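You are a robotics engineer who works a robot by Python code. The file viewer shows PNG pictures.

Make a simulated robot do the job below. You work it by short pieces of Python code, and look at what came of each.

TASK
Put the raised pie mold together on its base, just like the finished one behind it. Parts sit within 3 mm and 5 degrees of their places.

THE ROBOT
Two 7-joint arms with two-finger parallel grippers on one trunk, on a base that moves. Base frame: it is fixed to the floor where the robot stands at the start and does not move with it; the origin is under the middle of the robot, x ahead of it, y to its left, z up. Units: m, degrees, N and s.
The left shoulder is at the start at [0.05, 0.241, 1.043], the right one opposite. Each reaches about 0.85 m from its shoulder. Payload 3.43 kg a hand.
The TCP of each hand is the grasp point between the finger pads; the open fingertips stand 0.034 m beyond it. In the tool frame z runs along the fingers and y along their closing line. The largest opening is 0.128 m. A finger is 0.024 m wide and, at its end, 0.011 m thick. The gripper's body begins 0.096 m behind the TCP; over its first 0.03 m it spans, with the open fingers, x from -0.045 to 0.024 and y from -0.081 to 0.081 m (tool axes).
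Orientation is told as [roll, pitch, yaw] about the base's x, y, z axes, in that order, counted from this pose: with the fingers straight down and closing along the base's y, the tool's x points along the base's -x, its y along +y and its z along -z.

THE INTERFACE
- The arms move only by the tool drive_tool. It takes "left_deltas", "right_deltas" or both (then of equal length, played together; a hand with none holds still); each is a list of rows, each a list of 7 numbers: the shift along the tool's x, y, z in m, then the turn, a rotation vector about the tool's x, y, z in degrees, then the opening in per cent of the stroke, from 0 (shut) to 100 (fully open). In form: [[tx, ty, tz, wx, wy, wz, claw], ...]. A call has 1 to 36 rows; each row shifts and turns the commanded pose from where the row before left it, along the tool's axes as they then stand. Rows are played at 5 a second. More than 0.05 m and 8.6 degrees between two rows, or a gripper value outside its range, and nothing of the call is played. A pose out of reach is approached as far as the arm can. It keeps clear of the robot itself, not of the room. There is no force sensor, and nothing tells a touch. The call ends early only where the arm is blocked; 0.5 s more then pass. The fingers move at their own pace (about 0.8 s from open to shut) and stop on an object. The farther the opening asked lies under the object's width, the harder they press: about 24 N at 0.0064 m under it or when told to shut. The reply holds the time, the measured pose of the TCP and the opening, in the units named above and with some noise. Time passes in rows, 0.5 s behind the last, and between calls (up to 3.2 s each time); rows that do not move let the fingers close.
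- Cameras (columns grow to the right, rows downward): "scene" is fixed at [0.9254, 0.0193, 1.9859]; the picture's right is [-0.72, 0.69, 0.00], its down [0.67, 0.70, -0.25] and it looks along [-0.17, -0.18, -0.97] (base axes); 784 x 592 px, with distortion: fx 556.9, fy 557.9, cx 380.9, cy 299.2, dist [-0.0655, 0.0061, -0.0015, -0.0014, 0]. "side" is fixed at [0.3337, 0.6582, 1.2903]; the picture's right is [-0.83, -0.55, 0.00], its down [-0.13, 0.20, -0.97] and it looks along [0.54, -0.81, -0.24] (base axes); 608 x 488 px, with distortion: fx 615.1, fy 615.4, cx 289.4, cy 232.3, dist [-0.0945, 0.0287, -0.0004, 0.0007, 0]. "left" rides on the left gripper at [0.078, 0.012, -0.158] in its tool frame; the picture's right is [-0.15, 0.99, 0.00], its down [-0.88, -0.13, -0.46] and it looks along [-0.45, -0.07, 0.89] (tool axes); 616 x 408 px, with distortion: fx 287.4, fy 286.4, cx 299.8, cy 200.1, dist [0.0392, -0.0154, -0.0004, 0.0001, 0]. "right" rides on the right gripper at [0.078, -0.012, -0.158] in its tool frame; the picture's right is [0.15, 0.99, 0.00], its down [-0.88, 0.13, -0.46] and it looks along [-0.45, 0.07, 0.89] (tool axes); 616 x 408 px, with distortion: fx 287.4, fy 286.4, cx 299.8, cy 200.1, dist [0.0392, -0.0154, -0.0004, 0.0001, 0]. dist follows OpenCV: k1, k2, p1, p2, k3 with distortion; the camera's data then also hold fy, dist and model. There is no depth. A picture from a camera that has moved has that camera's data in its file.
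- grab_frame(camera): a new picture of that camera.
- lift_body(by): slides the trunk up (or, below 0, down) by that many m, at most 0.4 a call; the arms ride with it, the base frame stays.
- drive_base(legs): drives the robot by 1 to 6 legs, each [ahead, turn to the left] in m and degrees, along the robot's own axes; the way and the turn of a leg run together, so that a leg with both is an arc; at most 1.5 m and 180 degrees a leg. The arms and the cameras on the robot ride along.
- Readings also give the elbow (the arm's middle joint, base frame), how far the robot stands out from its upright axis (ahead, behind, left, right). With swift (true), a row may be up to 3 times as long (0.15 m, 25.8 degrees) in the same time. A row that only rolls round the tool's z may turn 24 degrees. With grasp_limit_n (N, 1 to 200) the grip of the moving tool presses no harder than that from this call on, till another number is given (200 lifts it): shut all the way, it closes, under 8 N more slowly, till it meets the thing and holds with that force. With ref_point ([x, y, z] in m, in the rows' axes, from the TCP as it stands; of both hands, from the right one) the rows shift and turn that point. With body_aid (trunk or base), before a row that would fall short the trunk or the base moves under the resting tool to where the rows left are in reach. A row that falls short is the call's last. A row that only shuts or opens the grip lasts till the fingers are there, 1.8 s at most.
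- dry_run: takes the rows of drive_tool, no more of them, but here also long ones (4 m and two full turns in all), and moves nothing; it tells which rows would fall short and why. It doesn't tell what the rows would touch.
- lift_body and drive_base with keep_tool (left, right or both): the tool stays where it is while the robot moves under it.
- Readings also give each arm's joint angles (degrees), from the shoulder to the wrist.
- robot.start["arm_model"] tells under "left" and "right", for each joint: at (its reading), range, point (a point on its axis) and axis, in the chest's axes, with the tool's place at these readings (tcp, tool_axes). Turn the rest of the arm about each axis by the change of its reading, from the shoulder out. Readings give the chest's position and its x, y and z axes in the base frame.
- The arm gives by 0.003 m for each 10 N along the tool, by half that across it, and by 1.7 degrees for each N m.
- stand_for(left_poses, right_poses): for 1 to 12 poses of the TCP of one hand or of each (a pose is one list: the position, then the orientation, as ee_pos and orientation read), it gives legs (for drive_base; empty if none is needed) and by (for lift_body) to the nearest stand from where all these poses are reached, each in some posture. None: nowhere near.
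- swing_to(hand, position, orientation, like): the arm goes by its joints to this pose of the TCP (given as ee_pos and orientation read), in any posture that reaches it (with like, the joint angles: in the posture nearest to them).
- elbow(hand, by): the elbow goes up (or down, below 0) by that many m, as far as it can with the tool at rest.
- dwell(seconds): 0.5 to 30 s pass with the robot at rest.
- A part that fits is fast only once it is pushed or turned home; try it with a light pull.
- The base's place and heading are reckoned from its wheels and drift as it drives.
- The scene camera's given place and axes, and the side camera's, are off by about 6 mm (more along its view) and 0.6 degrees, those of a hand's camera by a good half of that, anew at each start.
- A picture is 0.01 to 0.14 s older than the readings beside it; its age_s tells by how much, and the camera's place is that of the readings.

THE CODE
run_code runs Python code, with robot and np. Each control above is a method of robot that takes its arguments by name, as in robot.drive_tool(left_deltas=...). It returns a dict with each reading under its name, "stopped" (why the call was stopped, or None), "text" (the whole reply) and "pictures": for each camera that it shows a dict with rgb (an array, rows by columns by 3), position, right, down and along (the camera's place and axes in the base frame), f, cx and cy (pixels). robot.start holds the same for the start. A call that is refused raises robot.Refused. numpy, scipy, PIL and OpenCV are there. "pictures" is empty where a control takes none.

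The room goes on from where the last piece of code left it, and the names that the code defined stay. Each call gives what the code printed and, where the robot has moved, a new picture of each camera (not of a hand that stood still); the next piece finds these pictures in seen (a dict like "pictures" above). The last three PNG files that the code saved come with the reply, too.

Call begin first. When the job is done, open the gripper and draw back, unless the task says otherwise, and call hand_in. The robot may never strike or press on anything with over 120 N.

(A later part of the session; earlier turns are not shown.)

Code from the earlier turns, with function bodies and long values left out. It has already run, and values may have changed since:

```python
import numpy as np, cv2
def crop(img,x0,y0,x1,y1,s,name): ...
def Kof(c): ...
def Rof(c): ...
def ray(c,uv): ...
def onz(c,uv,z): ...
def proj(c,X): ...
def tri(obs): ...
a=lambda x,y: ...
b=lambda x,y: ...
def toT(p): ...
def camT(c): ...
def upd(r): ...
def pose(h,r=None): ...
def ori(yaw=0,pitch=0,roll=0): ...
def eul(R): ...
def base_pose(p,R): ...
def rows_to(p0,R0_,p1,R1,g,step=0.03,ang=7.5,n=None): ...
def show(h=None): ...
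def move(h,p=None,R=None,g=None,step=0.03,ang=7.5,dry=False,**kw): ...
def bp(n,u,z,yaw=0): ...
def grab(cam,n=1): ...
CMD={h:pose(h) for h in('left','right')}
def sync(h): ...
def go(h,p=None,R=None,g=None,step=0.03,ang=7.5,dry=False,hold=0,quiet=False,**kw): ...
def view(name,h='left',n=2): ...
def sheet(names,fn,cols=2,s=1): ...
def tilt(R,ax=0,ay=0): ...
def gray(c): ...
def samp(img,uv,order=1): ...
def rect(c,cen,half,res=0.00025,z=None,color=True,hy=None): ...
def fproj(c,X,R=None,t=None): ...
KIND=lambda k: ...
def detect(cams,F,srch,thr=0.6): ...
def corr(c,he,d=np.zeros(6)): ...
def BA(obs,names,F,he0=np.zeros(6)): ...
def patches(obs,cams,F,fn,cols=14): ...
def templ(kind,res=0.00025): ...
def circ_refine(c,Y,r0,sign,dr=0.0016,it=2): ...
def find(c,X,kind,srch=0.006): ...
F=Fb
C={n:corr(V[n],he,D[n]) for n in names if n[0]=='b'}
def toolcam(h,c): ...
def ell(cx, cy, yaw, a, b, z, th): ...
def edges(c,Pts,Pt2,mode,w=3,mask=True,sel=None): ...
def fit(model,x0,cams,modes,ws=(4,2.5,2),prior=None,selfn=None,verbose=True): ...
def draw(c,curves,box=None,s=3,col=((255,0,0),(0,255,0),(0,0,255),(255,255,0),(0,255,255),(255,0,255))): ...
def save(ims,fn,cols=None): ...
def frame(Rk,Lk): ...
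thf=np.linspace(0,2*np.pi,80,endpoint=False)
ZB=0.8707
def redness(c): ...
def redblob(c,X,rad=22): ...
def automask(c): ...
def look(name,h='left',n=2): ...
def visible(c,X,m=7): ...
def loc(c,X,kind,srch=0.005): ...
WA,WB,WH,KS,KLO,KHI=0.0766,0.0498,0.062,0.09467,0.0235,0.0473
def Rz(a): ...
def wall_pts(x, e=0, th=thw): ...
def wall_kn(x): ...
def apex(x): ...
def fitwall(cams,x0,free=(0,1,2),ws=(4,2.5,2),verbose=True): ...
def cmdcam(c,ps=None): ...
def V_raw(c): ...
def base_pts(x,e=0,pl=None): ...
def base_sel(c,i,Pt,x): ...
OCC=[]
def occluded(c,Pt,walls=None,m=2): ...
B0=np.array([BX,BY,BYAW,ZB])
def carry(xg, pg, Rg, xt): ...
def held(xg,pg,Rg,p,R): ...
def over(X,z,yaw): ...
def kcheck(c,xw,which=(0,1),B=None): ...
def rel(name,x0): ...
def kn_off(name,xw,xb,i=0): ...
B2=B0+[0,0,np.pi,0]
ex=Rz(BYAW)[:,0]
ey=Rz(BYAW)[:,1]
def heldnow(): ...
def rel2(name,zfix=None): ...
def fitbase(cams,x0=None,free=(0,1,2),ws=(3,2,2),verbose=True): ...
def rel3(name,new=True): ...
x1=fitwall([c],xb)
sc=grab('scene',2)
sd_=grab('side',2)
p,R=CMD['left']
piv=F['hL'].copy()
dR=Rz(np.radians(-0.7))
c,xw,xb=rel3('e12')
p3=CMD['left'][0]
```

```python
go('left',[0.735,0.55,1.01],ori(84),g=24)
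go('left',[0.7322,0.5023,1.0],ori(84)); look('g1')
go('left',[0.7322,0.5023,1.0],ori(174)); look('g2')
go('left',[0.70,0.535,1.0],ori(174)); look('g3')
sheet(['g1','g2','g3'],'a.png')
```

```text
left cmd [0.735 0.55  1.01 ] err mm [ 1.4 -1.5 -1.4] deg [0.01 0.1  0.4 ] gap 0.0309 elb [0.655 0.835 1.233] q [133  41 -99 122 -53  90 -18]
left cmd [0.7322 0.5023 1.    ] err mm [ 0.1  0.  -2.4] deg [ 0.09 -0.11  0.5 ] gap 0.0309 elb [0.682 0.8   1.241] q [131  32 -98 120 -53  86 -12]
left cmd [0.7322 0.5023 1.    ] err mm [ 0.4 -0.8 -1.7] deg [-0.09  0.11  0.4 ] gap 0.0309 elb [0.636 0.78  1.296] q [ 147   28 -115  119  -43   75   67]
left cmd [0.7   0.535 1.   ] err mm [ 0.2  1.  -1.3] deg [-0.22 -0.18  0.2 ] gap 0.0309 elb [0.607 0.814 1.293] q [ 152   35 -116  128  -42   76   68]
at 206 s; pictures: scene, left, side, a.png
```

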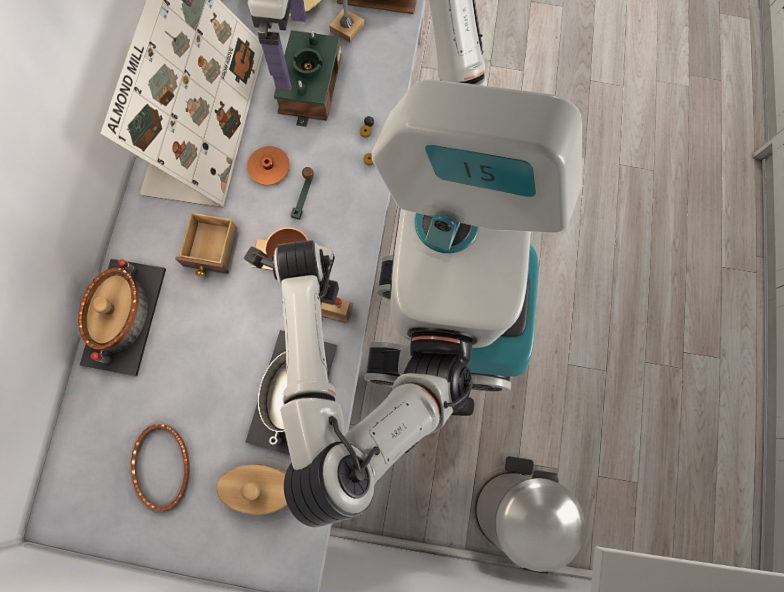

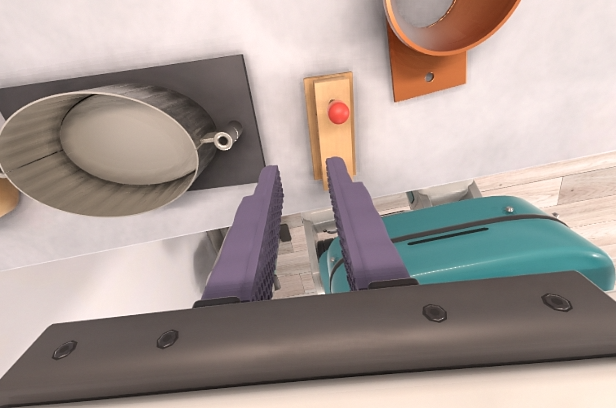

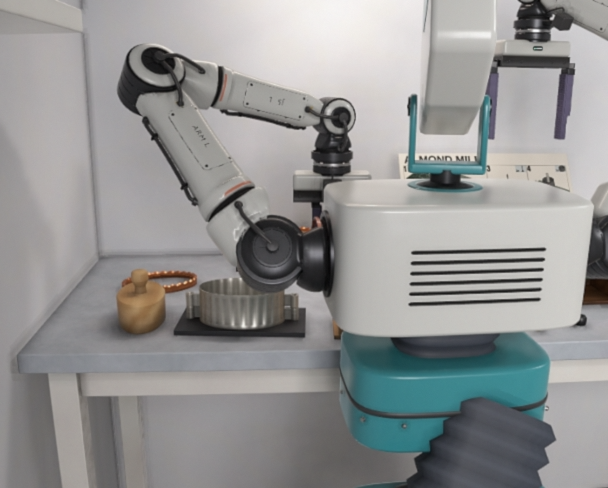

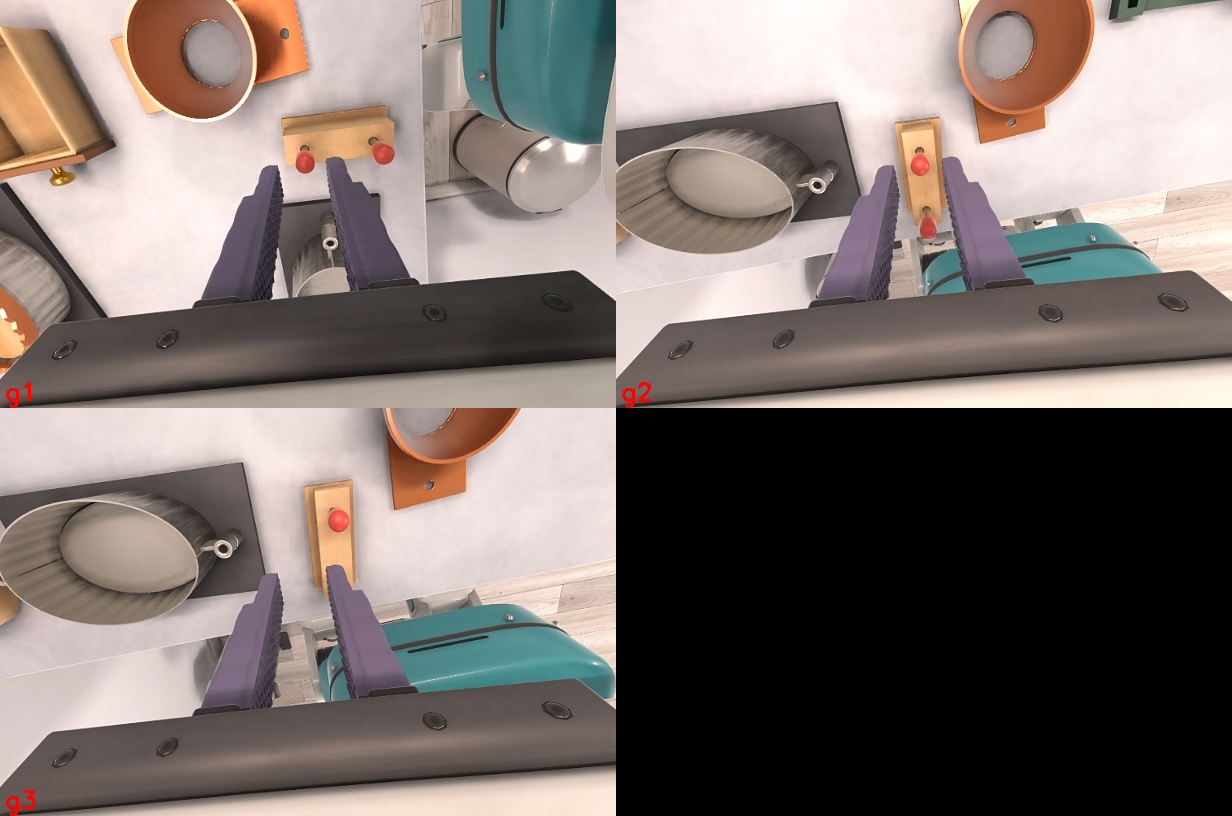

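```python
for k in('pinA','pinB'):
    o=[(C[n],redblob(C[n],F[k],10)) for n in('b1','b2','b9','g1','g2','g3')]; o=[(c,b[1]) for c,b in o if b]; X,e=tri(o); print(k,X,e,F[k]); F[k]=X
ims=[]
for n in('g1','g2','b9'):
    for k in('pinB','pinA'):
        X=F[k]; cur=[ell(X[0],X[1],0,.0065,.0065,X[2]+dz,thf[::4]) for dz in(-.009,0.005)]+[ell(X[0],X[1],0,.003,.003,0.903,thf[::5])]
        u=fproj(C[n],X-[0,0,.012])[0].astype(int); ims.append(draw(C[n],cur,box=(u[0]-30,u[1]-22,u[0]+30,u[1]+22),s=9))
save(ims,'a.png',2)
```

```text
pinA [0.6725 0.5087 0.9349] [0.0001, 0.0, 0.0002, 0.0004, 0.0004] [0.6725 0.5089 0.9351]
pinB [0.7319 0.5017 0.9354] [0.0004, 0.0005, 0.0001, 0.0004, 0.0004, 0.0014] [0.7322 0.5023 0.9359]
at 206 s; pictures: a.png
```

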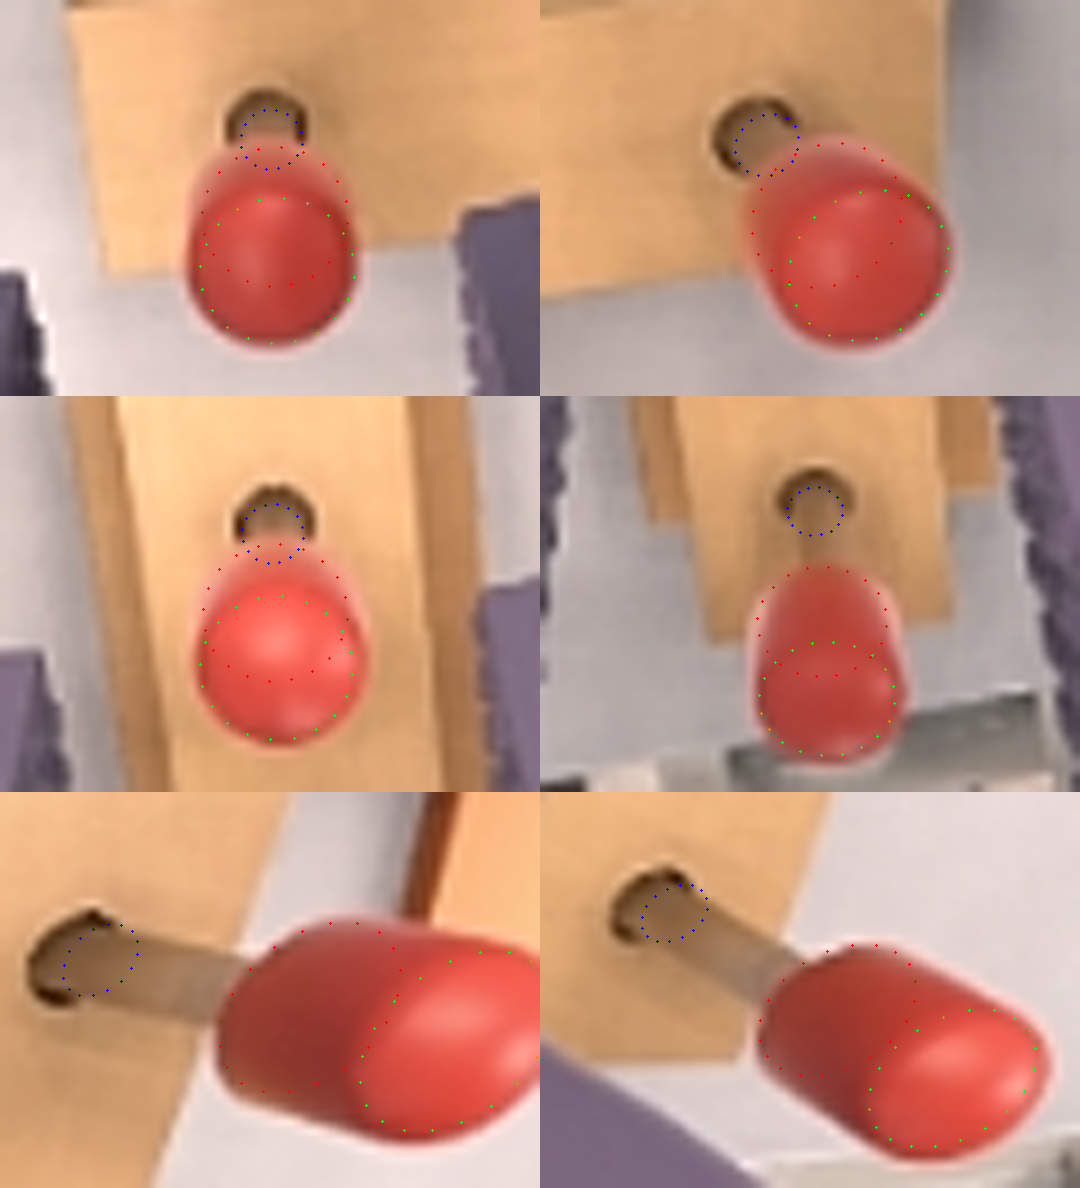

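```python
X=F['pinB']
go('left',[X[0],X[1],1.0],ori(84)); go('left',[X[0],X[1],0.975],step=0.01)
c=cmdcam(look('g4')); b=redblob(c,X,10); d=onz(c,b[1],X[2]-0.001)-X; print('seen in cmd frame',(d*1e3).round(1))
go('left',[X[0],X[1]+0.0003,0.9625],step=0.006)
look('g5')
go('left',g=13,hold=1); go('left',g=0,hold=3)
look('g6'); pg,Rg=CMD['left']
go('left',pg+[0,0,0.045],step=0.006)
go('left',pg+[0,0,0.075],step=0.015)
c=look('g7'); s=grab('side',2); sc=grab('scene',2)
save([cv2.resize(C[n]['rgb'][110:230,260:350],None,fx=5,fy=5,interpolation=cv2.INTER_CUBIC) for n in('g5','g6','g7')],'a.png')
```

```text
left cmd [0.7319 0.5017 1.    ] err mm [-0.9 -1.5 -0.4] deg [-0.12 -0.19  0.  ] gap 0.0309 elb [0.679 0.796 1.244] q [132  32 -98 120 -52  86 -13]
left cmd [0.7319 0.5017 0.975 ] err mm [ 0.6  0.  -1. ] deg [-0.02 -0.2   0.2 ] gap 0.0309 elb [0.685 0.797 1.235] q [ 130   32 -100  122  -56   83  -11]
seen in cmd frame [-0.8  1.8 -1. ]
left cmd [0.7319 0.502  0.9625] err mm [ 0.8 -1.6 -1.9] deg [-0.02 -0.2   0.2 ] gap 0.0309 elb [0.69  0.796 1.232] q [ 128   32 -101  123  -58   81  -11]
left cmd [0.7319 0.502  0.9625] err mm [ 0.7 -1.6 -1.7] deg [-0.02 -0.2   0.2 ] gap 0.0161 elb [0.69  0.796 1.232] q [ 128   32 -101  123  -58   81  -11]
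left cmd [0.7319 0.502  0.9625] err mm [ 0.7 -1.6 -1.8] deg [-0.02 -0.2   0.2 ] gap 0.0134 elb [0.69  0.796 1.232] q [ 128   32 -101  123  -58   81  -11]
left cmd [0.7319 0.502  1.0075] err mm [ 1.1 -1.7 -1.4] deg [-0.03 -0.3   0.2 ] gap 0.0134 elb [0.678 0.799 1.246] q [132  32 -98 119 -52  87 -13]
left cmd [0.7319 0.502  1.0375] err mm [ 0.4 -2.2 -1.7] deg [-0.02 -0.2   0.2 ] gap 0.0134 elb [0.668 0.797 1.257] q [135  32 -96 115 -48  90 -15]
at 218 s; pictures: scene, left, side, a.png
```

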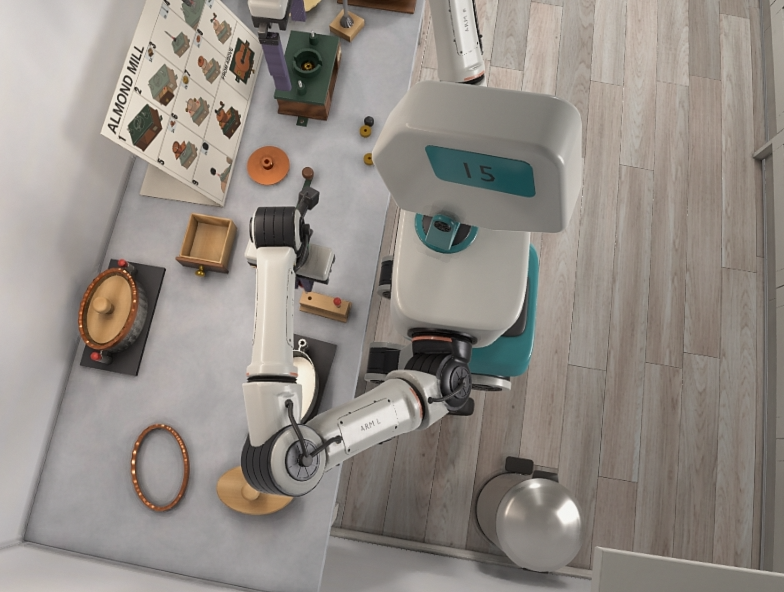

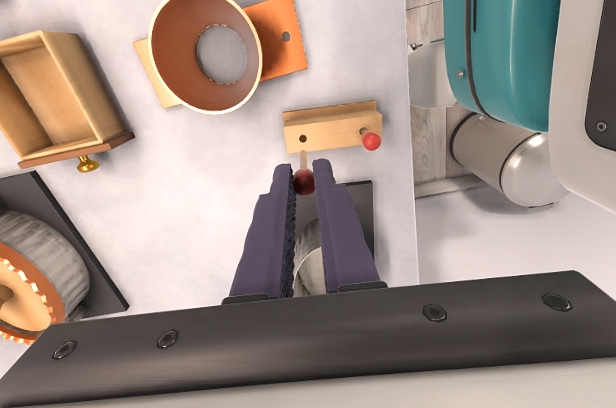

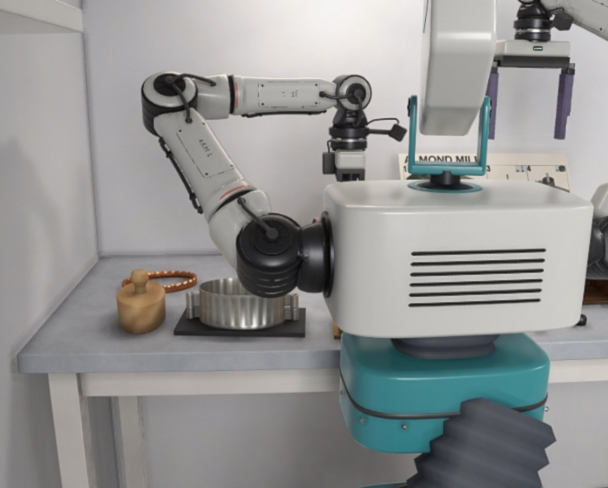

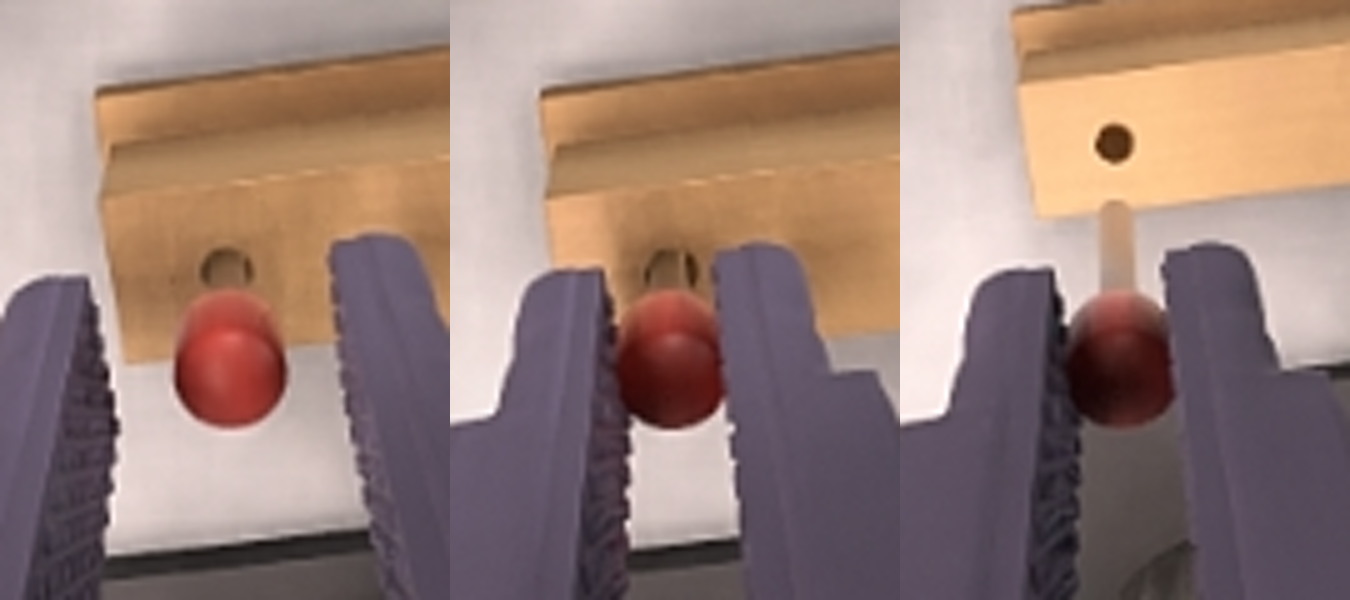

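```python
go('left',[0.80,0.62,1.05],ori(84)); go('left',[0.86,0.86,1.06],ori(84))
go('left',[0.88,0.87,1.0],ori(84))
c=look('g8'); s=grab('side',4)
u=fproj(s,CMD['left'][0]-[0,0,0.06])[0].astype(int); print(u)
save([cv2.resize(s['rgb'][u[1]-35:u[1]+35,u[0]-25:u[0]+25],None,fx=12,fy=12,interpolation=cv2.INTER_CUBIC),cv2.resize(c['rgb'][135:205,280:330],None,fx=12,fy=12,interpolation=cv2.INTER_CUBIC)],'a.png')
```

```text
left cmd [0.8  0.62 1.05] err mm [-0.5 -0.3 -1.2] deg [-0.02 -0.2   0.2 ] gap 0.0134 elb [0.642 0.864 1.208] q [131  48 -99 108 -57 102 -35]
left cmd [0.86 0.86 1.06] err mm [-0.8 -1.4 -2.3] deg [-0.02 -0.2   0.2 ] gap 0.0134 elb [0.592 0.915 1.168] q [ 133   63 -108   79  -75  114  -80]
left cmd [0.88 0.87 1.  ] err mm [-0.8 -2.  -1.3] deg [-0.02 -0.2   0.2 ] gap 0.0134 elb [0.593 0.921 1.154] q [ 127   64 -111   81  -77  105  -82]
[152 257]
at 223 s; pictures: scene, left, side, a.png
```

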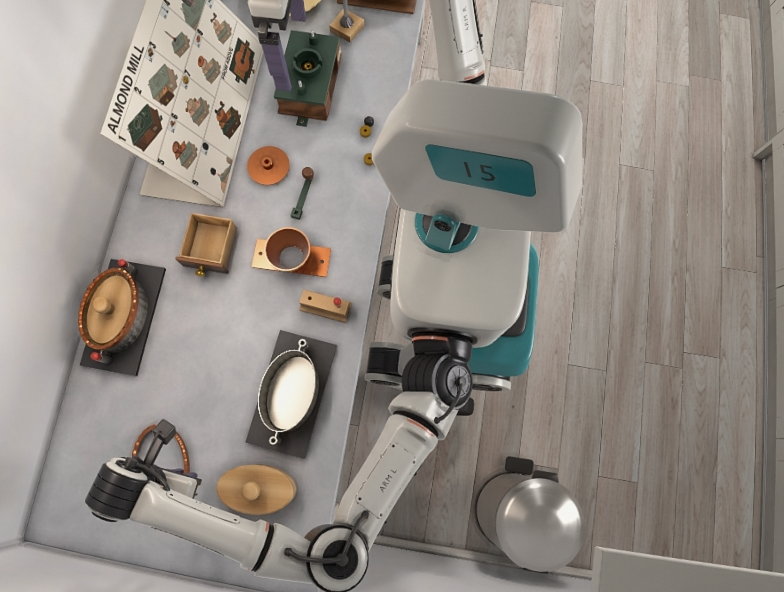

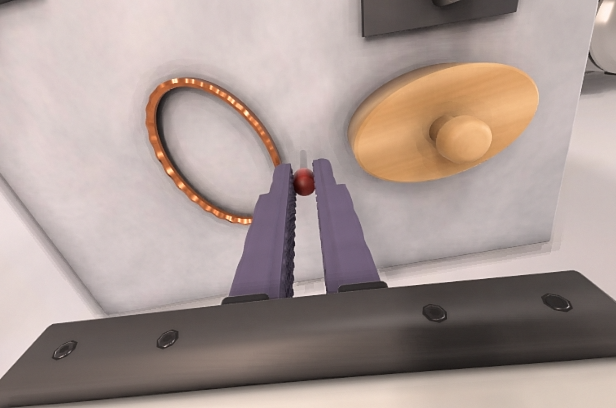

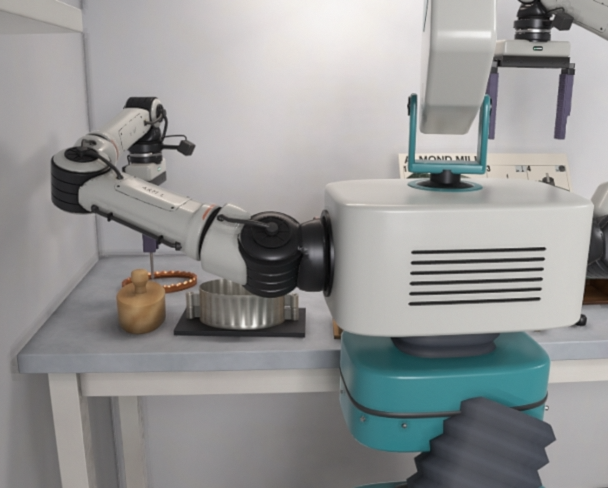

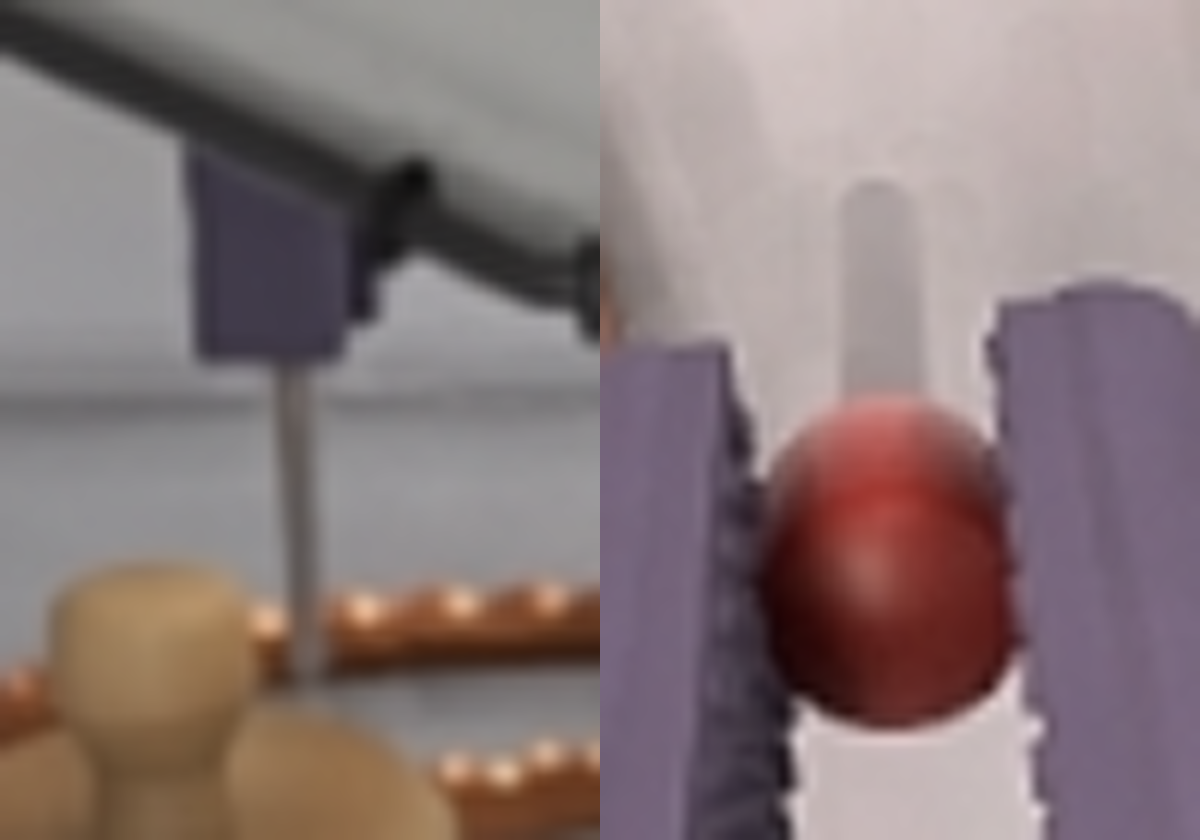

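```python
def side_lean(s,p,rows):
    g=gray(s); out=[]
    for v in rows:
        u0=fproj(s,onz_n(s,p,v))[0][0]
        xs=np.arange(int(u0)-7,int(u0)+8); pr=g[v,xs]; bg=np.median(np.r_[pr[:3],pr[-3:]]); w=np.clip(bg-pr-4,0,None); out.append((v,(w*xs).sum()/w.sum()-u0,w.sum()))
    return np.array(out)
def onz_n(s,p,v):
    zs=np.linspace(0.85,1.1,500); P_=np.c_[0*zs+p[0],0*zs+p[1],zs]; return P_[np.abs(fproj(s,P_)[:,1]-v).argmin()]
o=side_lean(s,CMD['left'][0],range(257,270)); print(o[:,1].round(2),np.degrees(np.polyfit(o[:,0],o[:,1],1)[0]))
p=CMD['left'][0]
print('finger tip z',onz_n(s,p,222+345/12-.5)[2],'pin tip z',onz_n(s,p,222+688/12-.5)[2])
tc=toolcam('left',c)
# head from the holder views
cg=cmdcam(C['g6']); pg6,Rg6=C['g6']['cmd']
tipuv=np.array([280+(877-600)/12-.5,135+180/12-.5]); o_,d_=ray(tc,tipuv)
for z in(.088,.090,.092,.094): print(z,(o_+d_*(z-o_[2])/d_[2])*1e3)
b=redblob(dict(c,rgb=c['rgb']),cmdcam(c)['position']+cmdcam(c)['along']*0.18,40)
for uv,z,nm in(((280+(890-600)/12-.5,135+730/12-.5),0.0195,'head far rim (x should be c-7)'),((280+(885-600)/12-.5,135+395/12-.5),0.034,'head near rim (c+7)')):
    o_,d_=ray(tc,uv); print(nm,(o_+d_*(z-o_[2])/d_[2])*1e3)
print('holder pos in tool',Rg6.T@(F['pinB']-C['g6']['tcp'][0])*1e3)
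```

```text
[-1.46 -1.44 -1.46 -1.5  -1.45 -1.49 -1.53 -1.53 -1.5  -1.49 -1.48 -1.51 -1.49] -0.2417481019524967
finger tip z 0.9562124248496994 pin tip z 0.8955911823647295
0.088 [ 2.6086 -0.0455 88.    ]
0.09 [ 1.9931 -0.1131 90.    ]
0.092 [ 1.3776 -0.1806 92.    ]
0.094 [ 0.7621 -0.2482 94.    ]
head far rim (x should be c-7) [-7.132  -1.2548 19.5   ]
head near rim (c+7) [ 6.7554  0.5197 34.    ]
holder pos in tool [-1.2478  0.8365 25.3126]
at 223 s; pictures: none, as the robot has not moved
```

```python
TIP=np.array([-0.0006,-0.0004,0.091]); KR=np.r_[F['hR'][:2],ZB+KHI]; KL=np.r_[F['hL'][:2],ZB+KHI]
def tip_to(X,R,**kw): return go('left',np.asarray(X)-R@TIP,R,**kw)
R=ori(84)
go('left',[0.87,0.85,1.07],R); go('left',[0.76,0.62,1.07],R)
tip_to(KR+[0,0,0.02],R,step=0.015); tip_to(KR+[0,0,0.008],R,step=0.006)
def pincheck(name,K,dz=0.0012):
    c=cmdcam(look(name)); p,R=CMD['left']; t=p+R@TIP; OCC[:]=[B0,B2]
    xb=fitbase([c],B0+[0,0,0,dz],free=(0,1,2,3),verbose=False)
    y=loc(c,K+[0,0,dz],'kn',0.003)
    hs=[k.mean(0) for k in base_pts(xb)[1:3]]; h=hs[int(np.argmin([np.linalg.norm(h_[:2]-K[:2]) for h_ in hs]))]
    print(name,'knuckle-tip mm',None if y is None else ((y-t)*1e3).round(2),'hole-tip',((h-t)*1e3).round(2),'base dz %.1f'%((xb[3]-ZB)*1e3))
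    u=fproj(c,t)[0].astype(int)
    cur=[ell(t[0],t[1],0,.003,.003,t[2],thf[::4]),ell(t[0],t[1],0,.0072,.0072,K[2]+dz,thf[::2]),ell(t[0],t[1],0,.0072,.0072,ZB+0.002+dz,thf[::2])]
    return c,y,draw(c,cur,box=(u[0]-30,u[1]-45,u[0]+30,u[1]+30),s=11)
c,y,im=pincheck('h1',KR); save([im,cv2.resize(c['rgb'][0:300,150:450],None,fx=2.7,fy=2.7)],'a.png')
```

```text
left cmd [0.87 0.85 1.07] err mm [-0.3 -1.1 -1.8] deg [-0.02 -0.2   0.2 ] gap 0.0134 elb [0.6   0.908 1.183] q [ 135   59 -111   77  -72  112  -80]
left cmd [0.76 0.62 1.07] err mm [ 0.1 -1.  -3.1] deg [-0.02 -0.2   0.2 ] gap 0.0134 elb [0.605 0.87  1.236] q [ 144   49 -107  113  -49  100  -34]
left cmd [0.7279 0.5945 1.029 ] err mm [-0.7 -1.4 -0.8] deg [-0.03 -0.3   0.2 ] gap 0.0134 elb [0.608 0.87  1.237] q [ 144   48 -107  123  -49   92  -26]
left cmd [0.7279 0.5945 1.017 ] err mm [-0.4 -1.  -1. ] deg [-0.02 -0.2   0.2 ] gap 0.0134 elb [0.608 0.869 1.236] q [ 142   49 -108  125  -50   91  -26]
h1 knuckle-tip mm [-0.39  0.54 -6.8 ] hole-tip [  1.1   18.05 -53.62] base dz 1.7
at 229 s; pictures: scene, left, side, a.png
```

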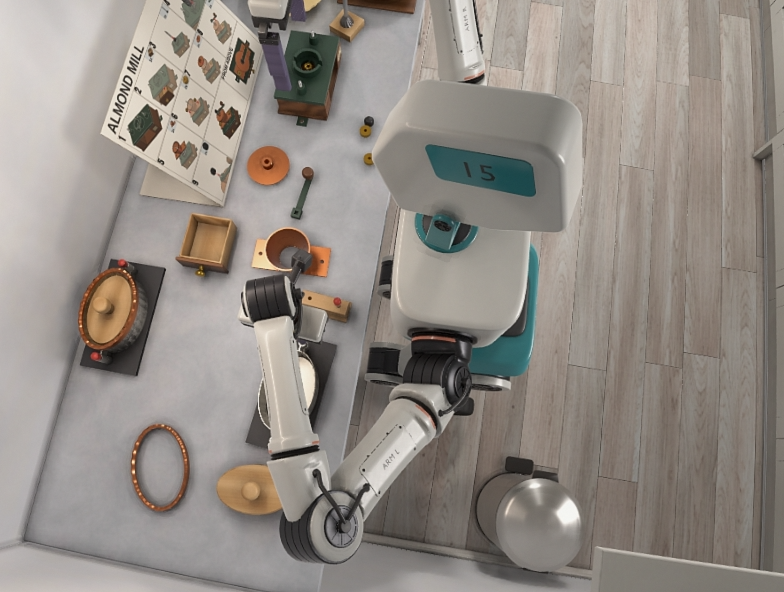

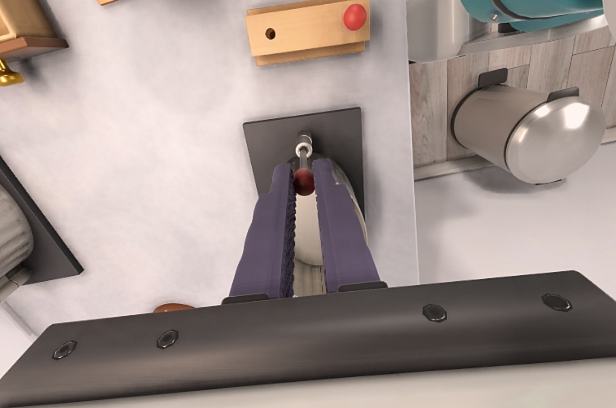

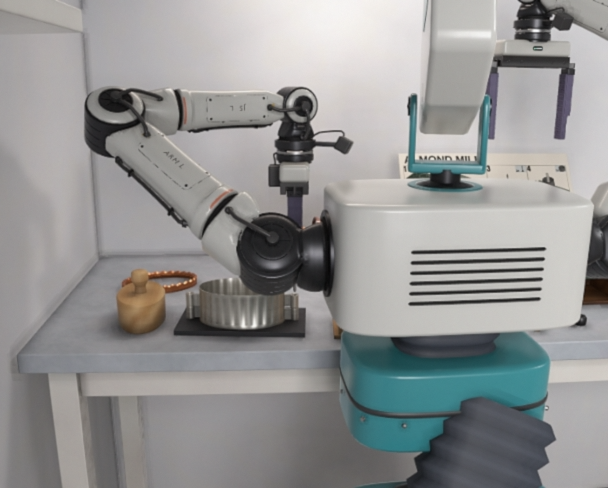

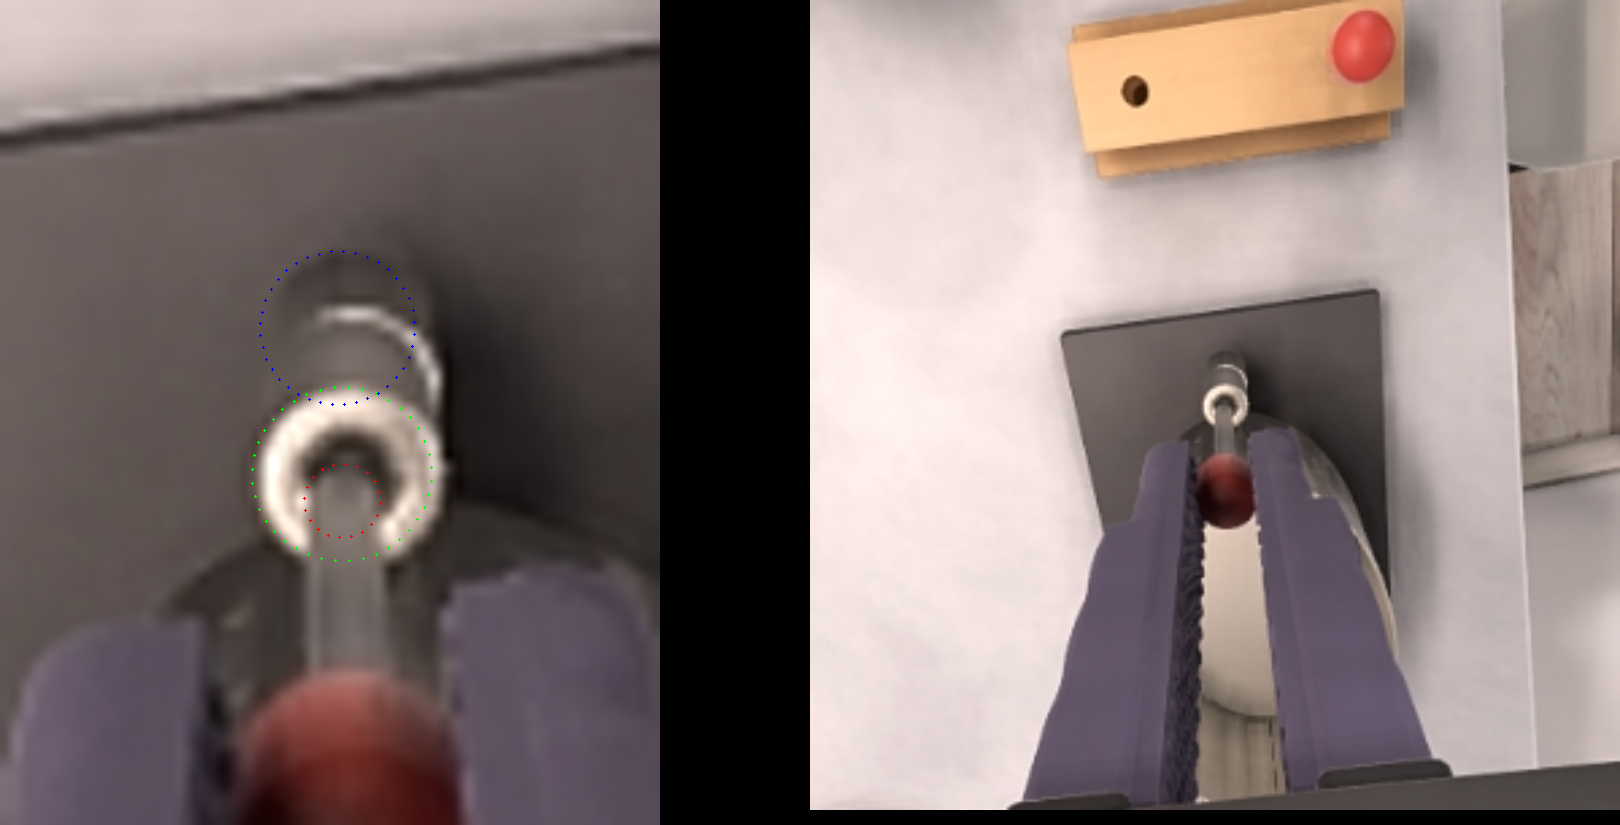

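```python
def feed(zto,step=0.003,thr=0.0012,h='left'):
    log=[]
    while CMD[h][0][2]>zto+1e-6:
        p=CMD[h][0].copy(); p[2]=max(zto,p[2]-step); go(h,p,step=0.0016,quiet=True)
        e=pose(h)[0]-p; log.append((round(p[2],4),)+tuple((e*1e3).round(1)))
        if e[2]>thr: print('lag!'); break
    print(*[tuple(float(v) for v in l) for l in log]); return e[2]<=thr
K=KR+[-0.0004,0.0004,0]
tip_to(K+[0,0,0.004],R,step=0.002)
ok=feed(KR[2]+0.091-0.012)
c,y,im1=pincheck('h2',KR)
if ok:
    ok=feed(KR[2]+0.091-0.036)
c,y,im2=pincheck('h3',KR); save([im1,im2],'a.png')
```

```text
left cmd [0.7275 0.5949 1.013 ] err mm [-0.7 -0.3 -2.5] deg [-0.02 -0.2   0.2 ] gap 0.0134 elb [0.611 0.871 1.234] q [ 142   49 -108  125  -51   90  -26]
(1.01, -1.0, -0.7, -1.5) (1.007, -0.5, -1.2, -1.7) (1.004, -1.1, -1.1, -2.3) (1.001, -0.1, -1.6, -2.4) (0.998, -0.6, -1.5, -2.3) (0.997, -0.3, -1.1, -1.8)
h2 knuckle-tip mm None hole-tip [ -9.15 -77.56 -32.96] base dz 2.3
(0.994, -0.3, -2.1, -0.9) (0.991, -0.5, -1.7, 0.3) (0.988, 1.0, -1.2, -2.2) (0.985, 0.5, -1.4, -0.5) (0.982, -0.3, -1.1, -1.8) (0.979, 0.2, -1.6, -1.8) (0.976, 0.1, -1.5, -2.2) (0.973, -0.2, -1.1, -1.8)
h3 knuckle-tip mm None hole-tip [ -6.23 -47.86  -9.49] base dz 1.8
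at 241 s; pictures: scene, left, side, a.png
```

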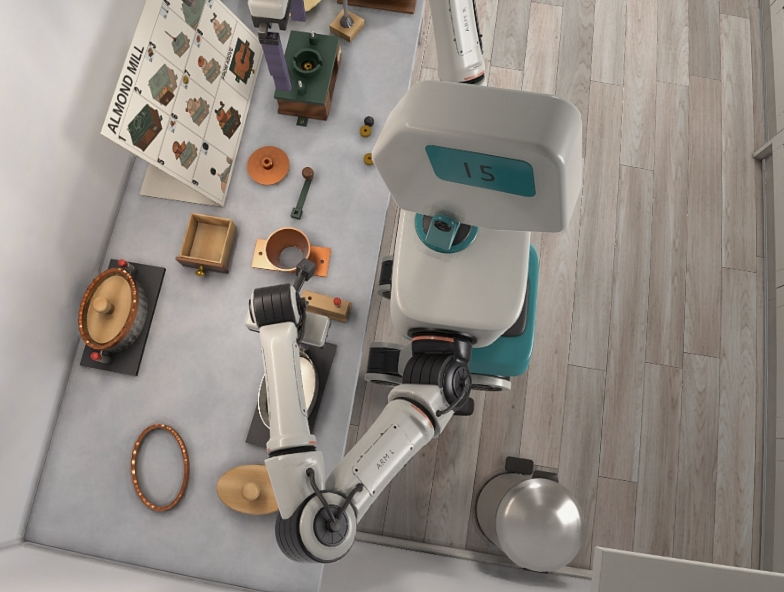

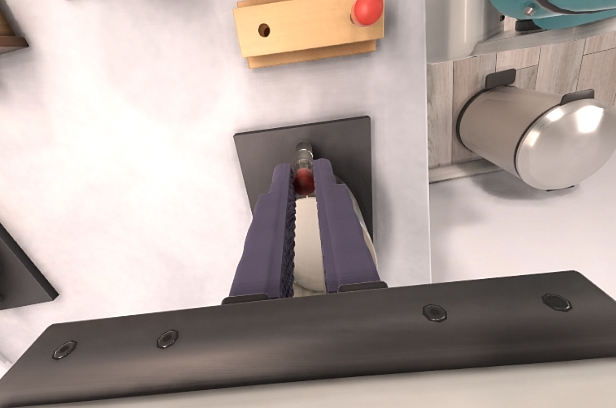

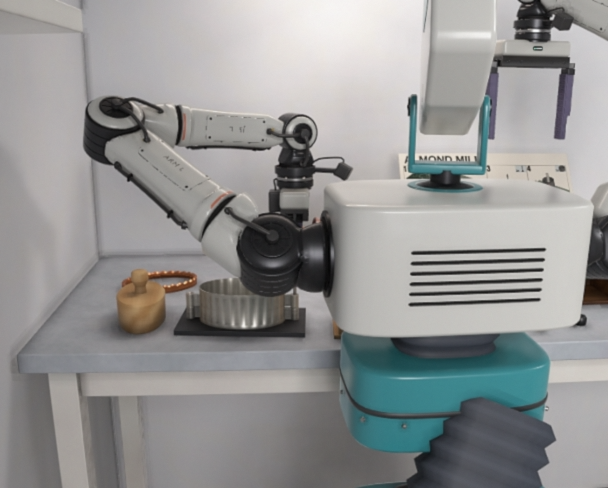

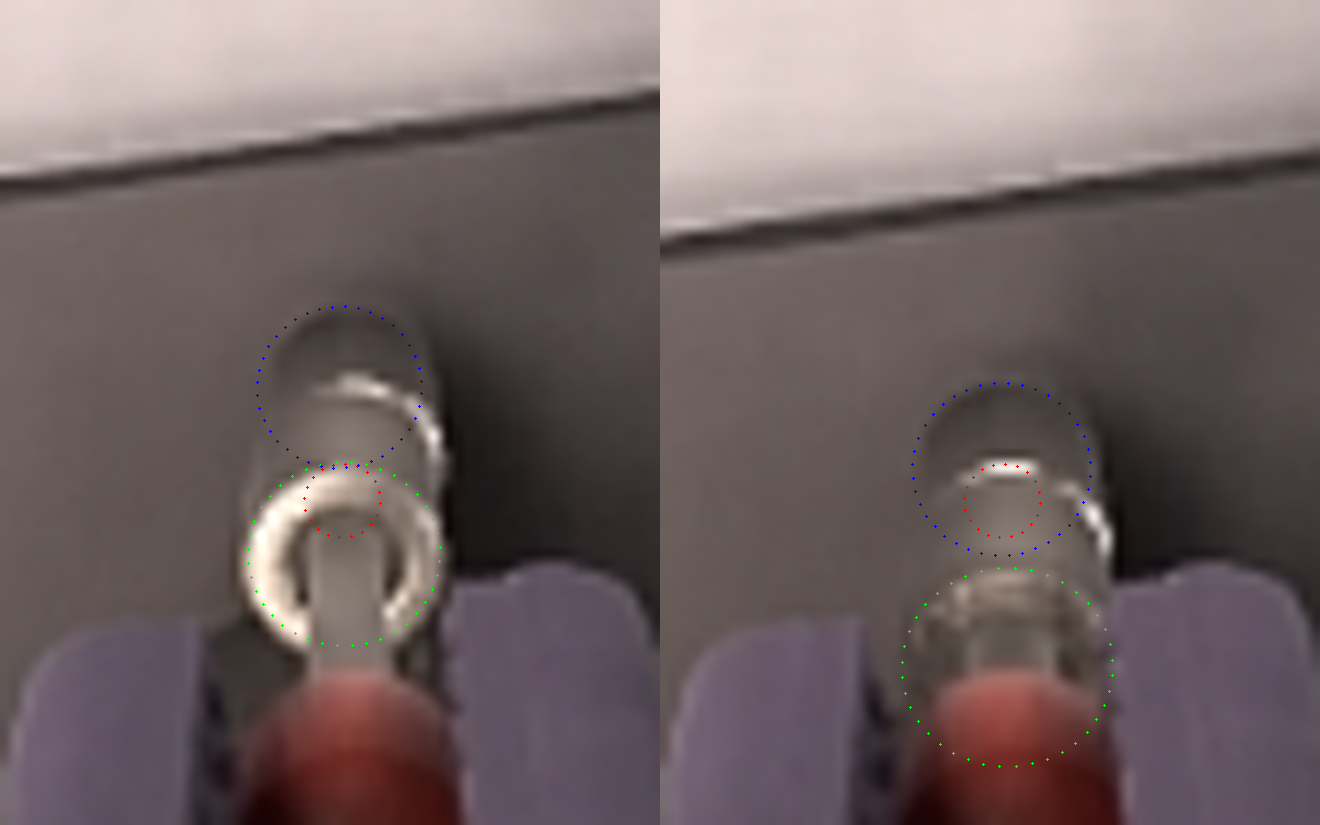

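```python
go('left',CMD['left'][0]+[0.0002,0.0006,-0.002],step=0.001)
ok=feed(0.9575,step=0.0025)
c=look('h4'); s=grab('side',3)
save([cv2.resize(c['rgb'][125:205,275:335],None,fx=10,fy=10,interpolation=cv2.INTER_CUBIC),cv2.resize(s['rgb'][270:335,270:320],None,fx=12,fy=12,interpolation=cv2.INTER_CUBIC)],'a.png')
```

```text
left cmd [0.7277 0.5955 0.971 ] err mm [-0.1 -0.1 -0.8] deg [-0.12 -0.19  0.2 ] gap 0.0134 elb [0.616 0.873 1.221] q [ 139   50 -111  130  -56   85  -24]
(0.9685, 0.1, -1.5, -2.5) (0.966, -0.0, -1.4, -0.8) (0.9635, 0.7, -1.2, -1.2) (0.961, 0.2, -1.1, -1.9) (0.9585, 0.1, -1.5, -1.5) (0.9575, 0.2, -1.6, -1.8)
at 246 s; pictures: scene, left, side, a.png
```

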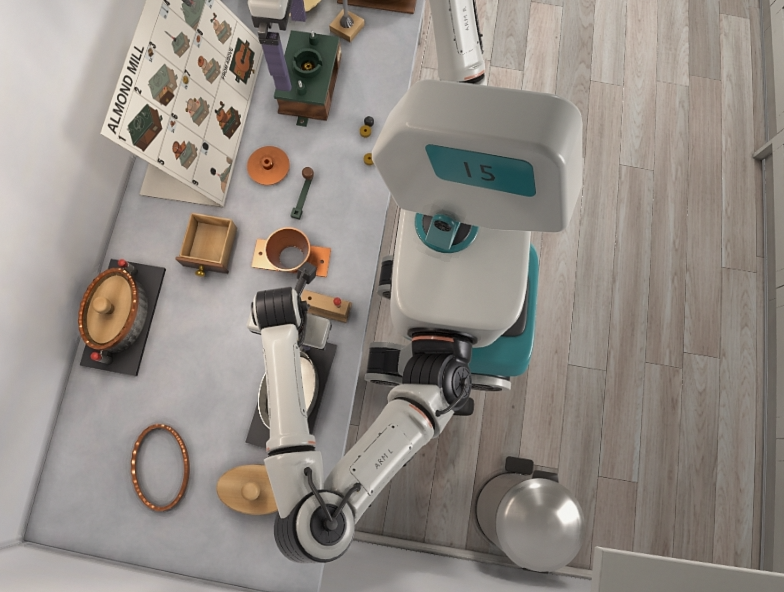

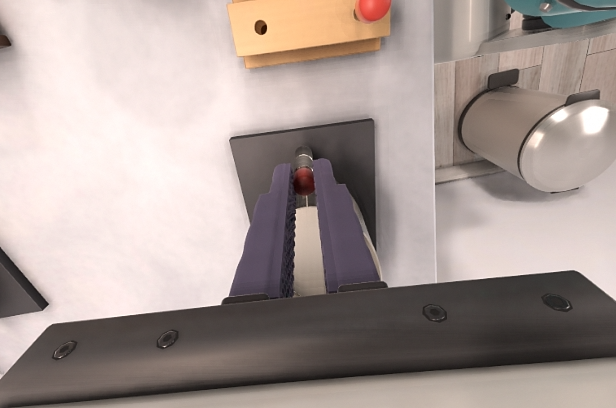

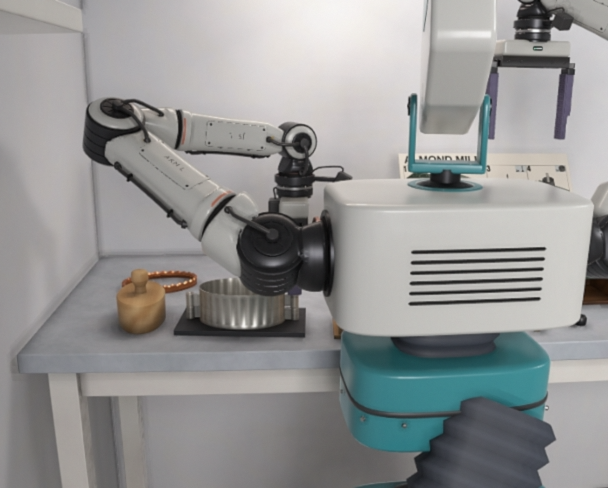

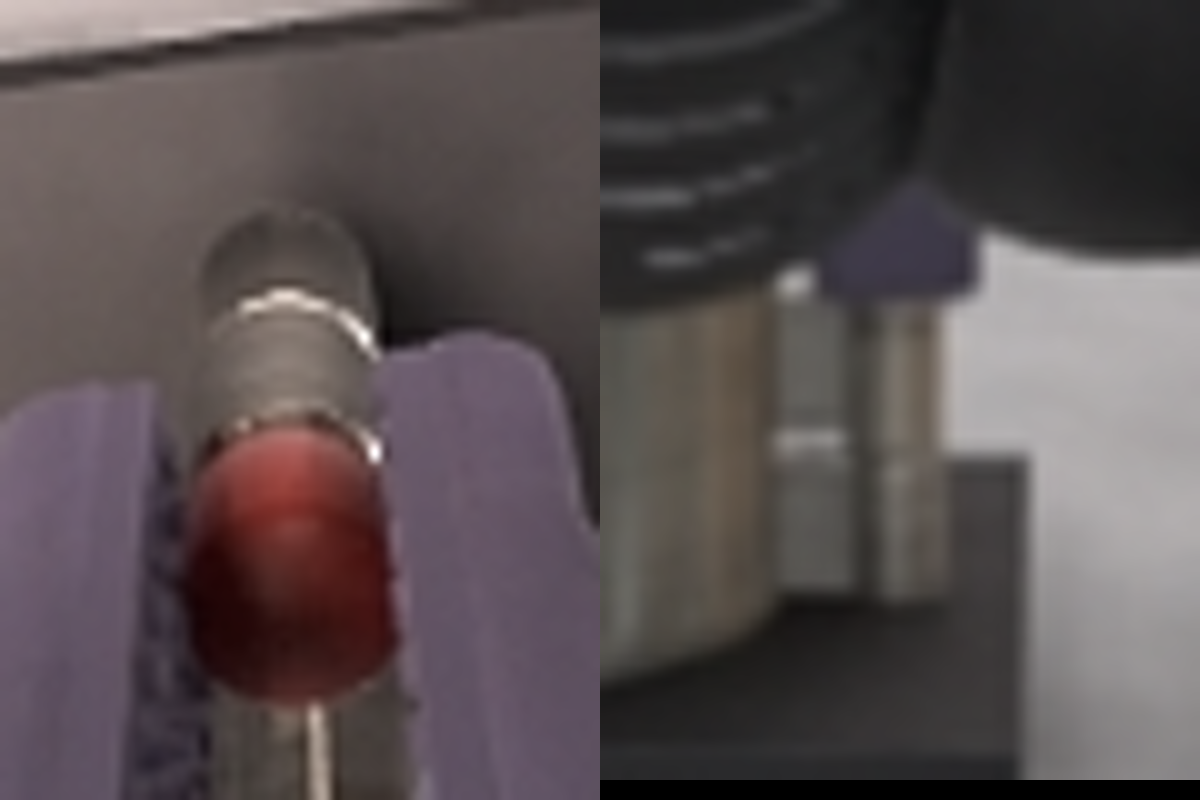

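```python
feed(0.9515,step=0.0015,thr=0.0015)
look('h5')
go('left',g=20,hold=3)
p=CMD['left'][0]; go('left',p+[0,0,0.05],step=0.01)
c=look('h6')
go('left',[0.70,0.535,1.01],ori(174),g=24); c2=look('h7'); s=grab('side',3)
o=[(k,redblob(k,KR+[0,0,.009],10)) for k in(c,c2)]; print(tri([(k,b[1]) for k,b in o]))
u=fproj(c2,KR)[0].astype(int)
save([cv2.resize(c2['rgb'][u[1]-35:u[1]+30,u[0]-30:u[0]+30],None,fx=12,fy=12,interpolation=cv2.INTER_CUBIC),cv2.resize(s['rgb'][270:335,270:320],None,fx=12,fy=12,interpolation=cv2.INTER_CUBIC)],'a.png')
```

```text
lag!
(0.956, 0.3, -1.5, -2.2) (0.9545, 1.2, -2.6, -0.5) (0.953, 1.1, -2.7, 0.9) (0.9515, 1.1, -2.9, 2.4)
left cmd [0.7277 0.5955 0.9515] err mm [ 1.4 -1.5 -2.1] deg [ 0.07 -0.31  0.2 ] gap 0.0256 elb [0.624 0.872 1.216] q [ 137   50 -114  132  -59   82  -23]
left cmd [0.7277 0.5955 1.0015] err mm [ 0.6 -1.7 -0. ] deg [-0.03 -0.3   0.2 ] gap 0.0256 elb [0.612 0.87  1.229] q [ 142   49 -110  127  -52   88  -26]
left cmd [0.7   0.535 1.01 ] err mm [-0.3 -0.5 -1. ] deg [ 0.07 -0.31  0.2 ] gap 0.0305 elb [0.603 0.814 1.29 ] q [ 152   36 -114  127  -41   78   68]
(array([0.7285, 0.5955, 0.9276]), [0.0004, 0.0004])
at 255 s; pictures: scene, left, side, a.png
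```

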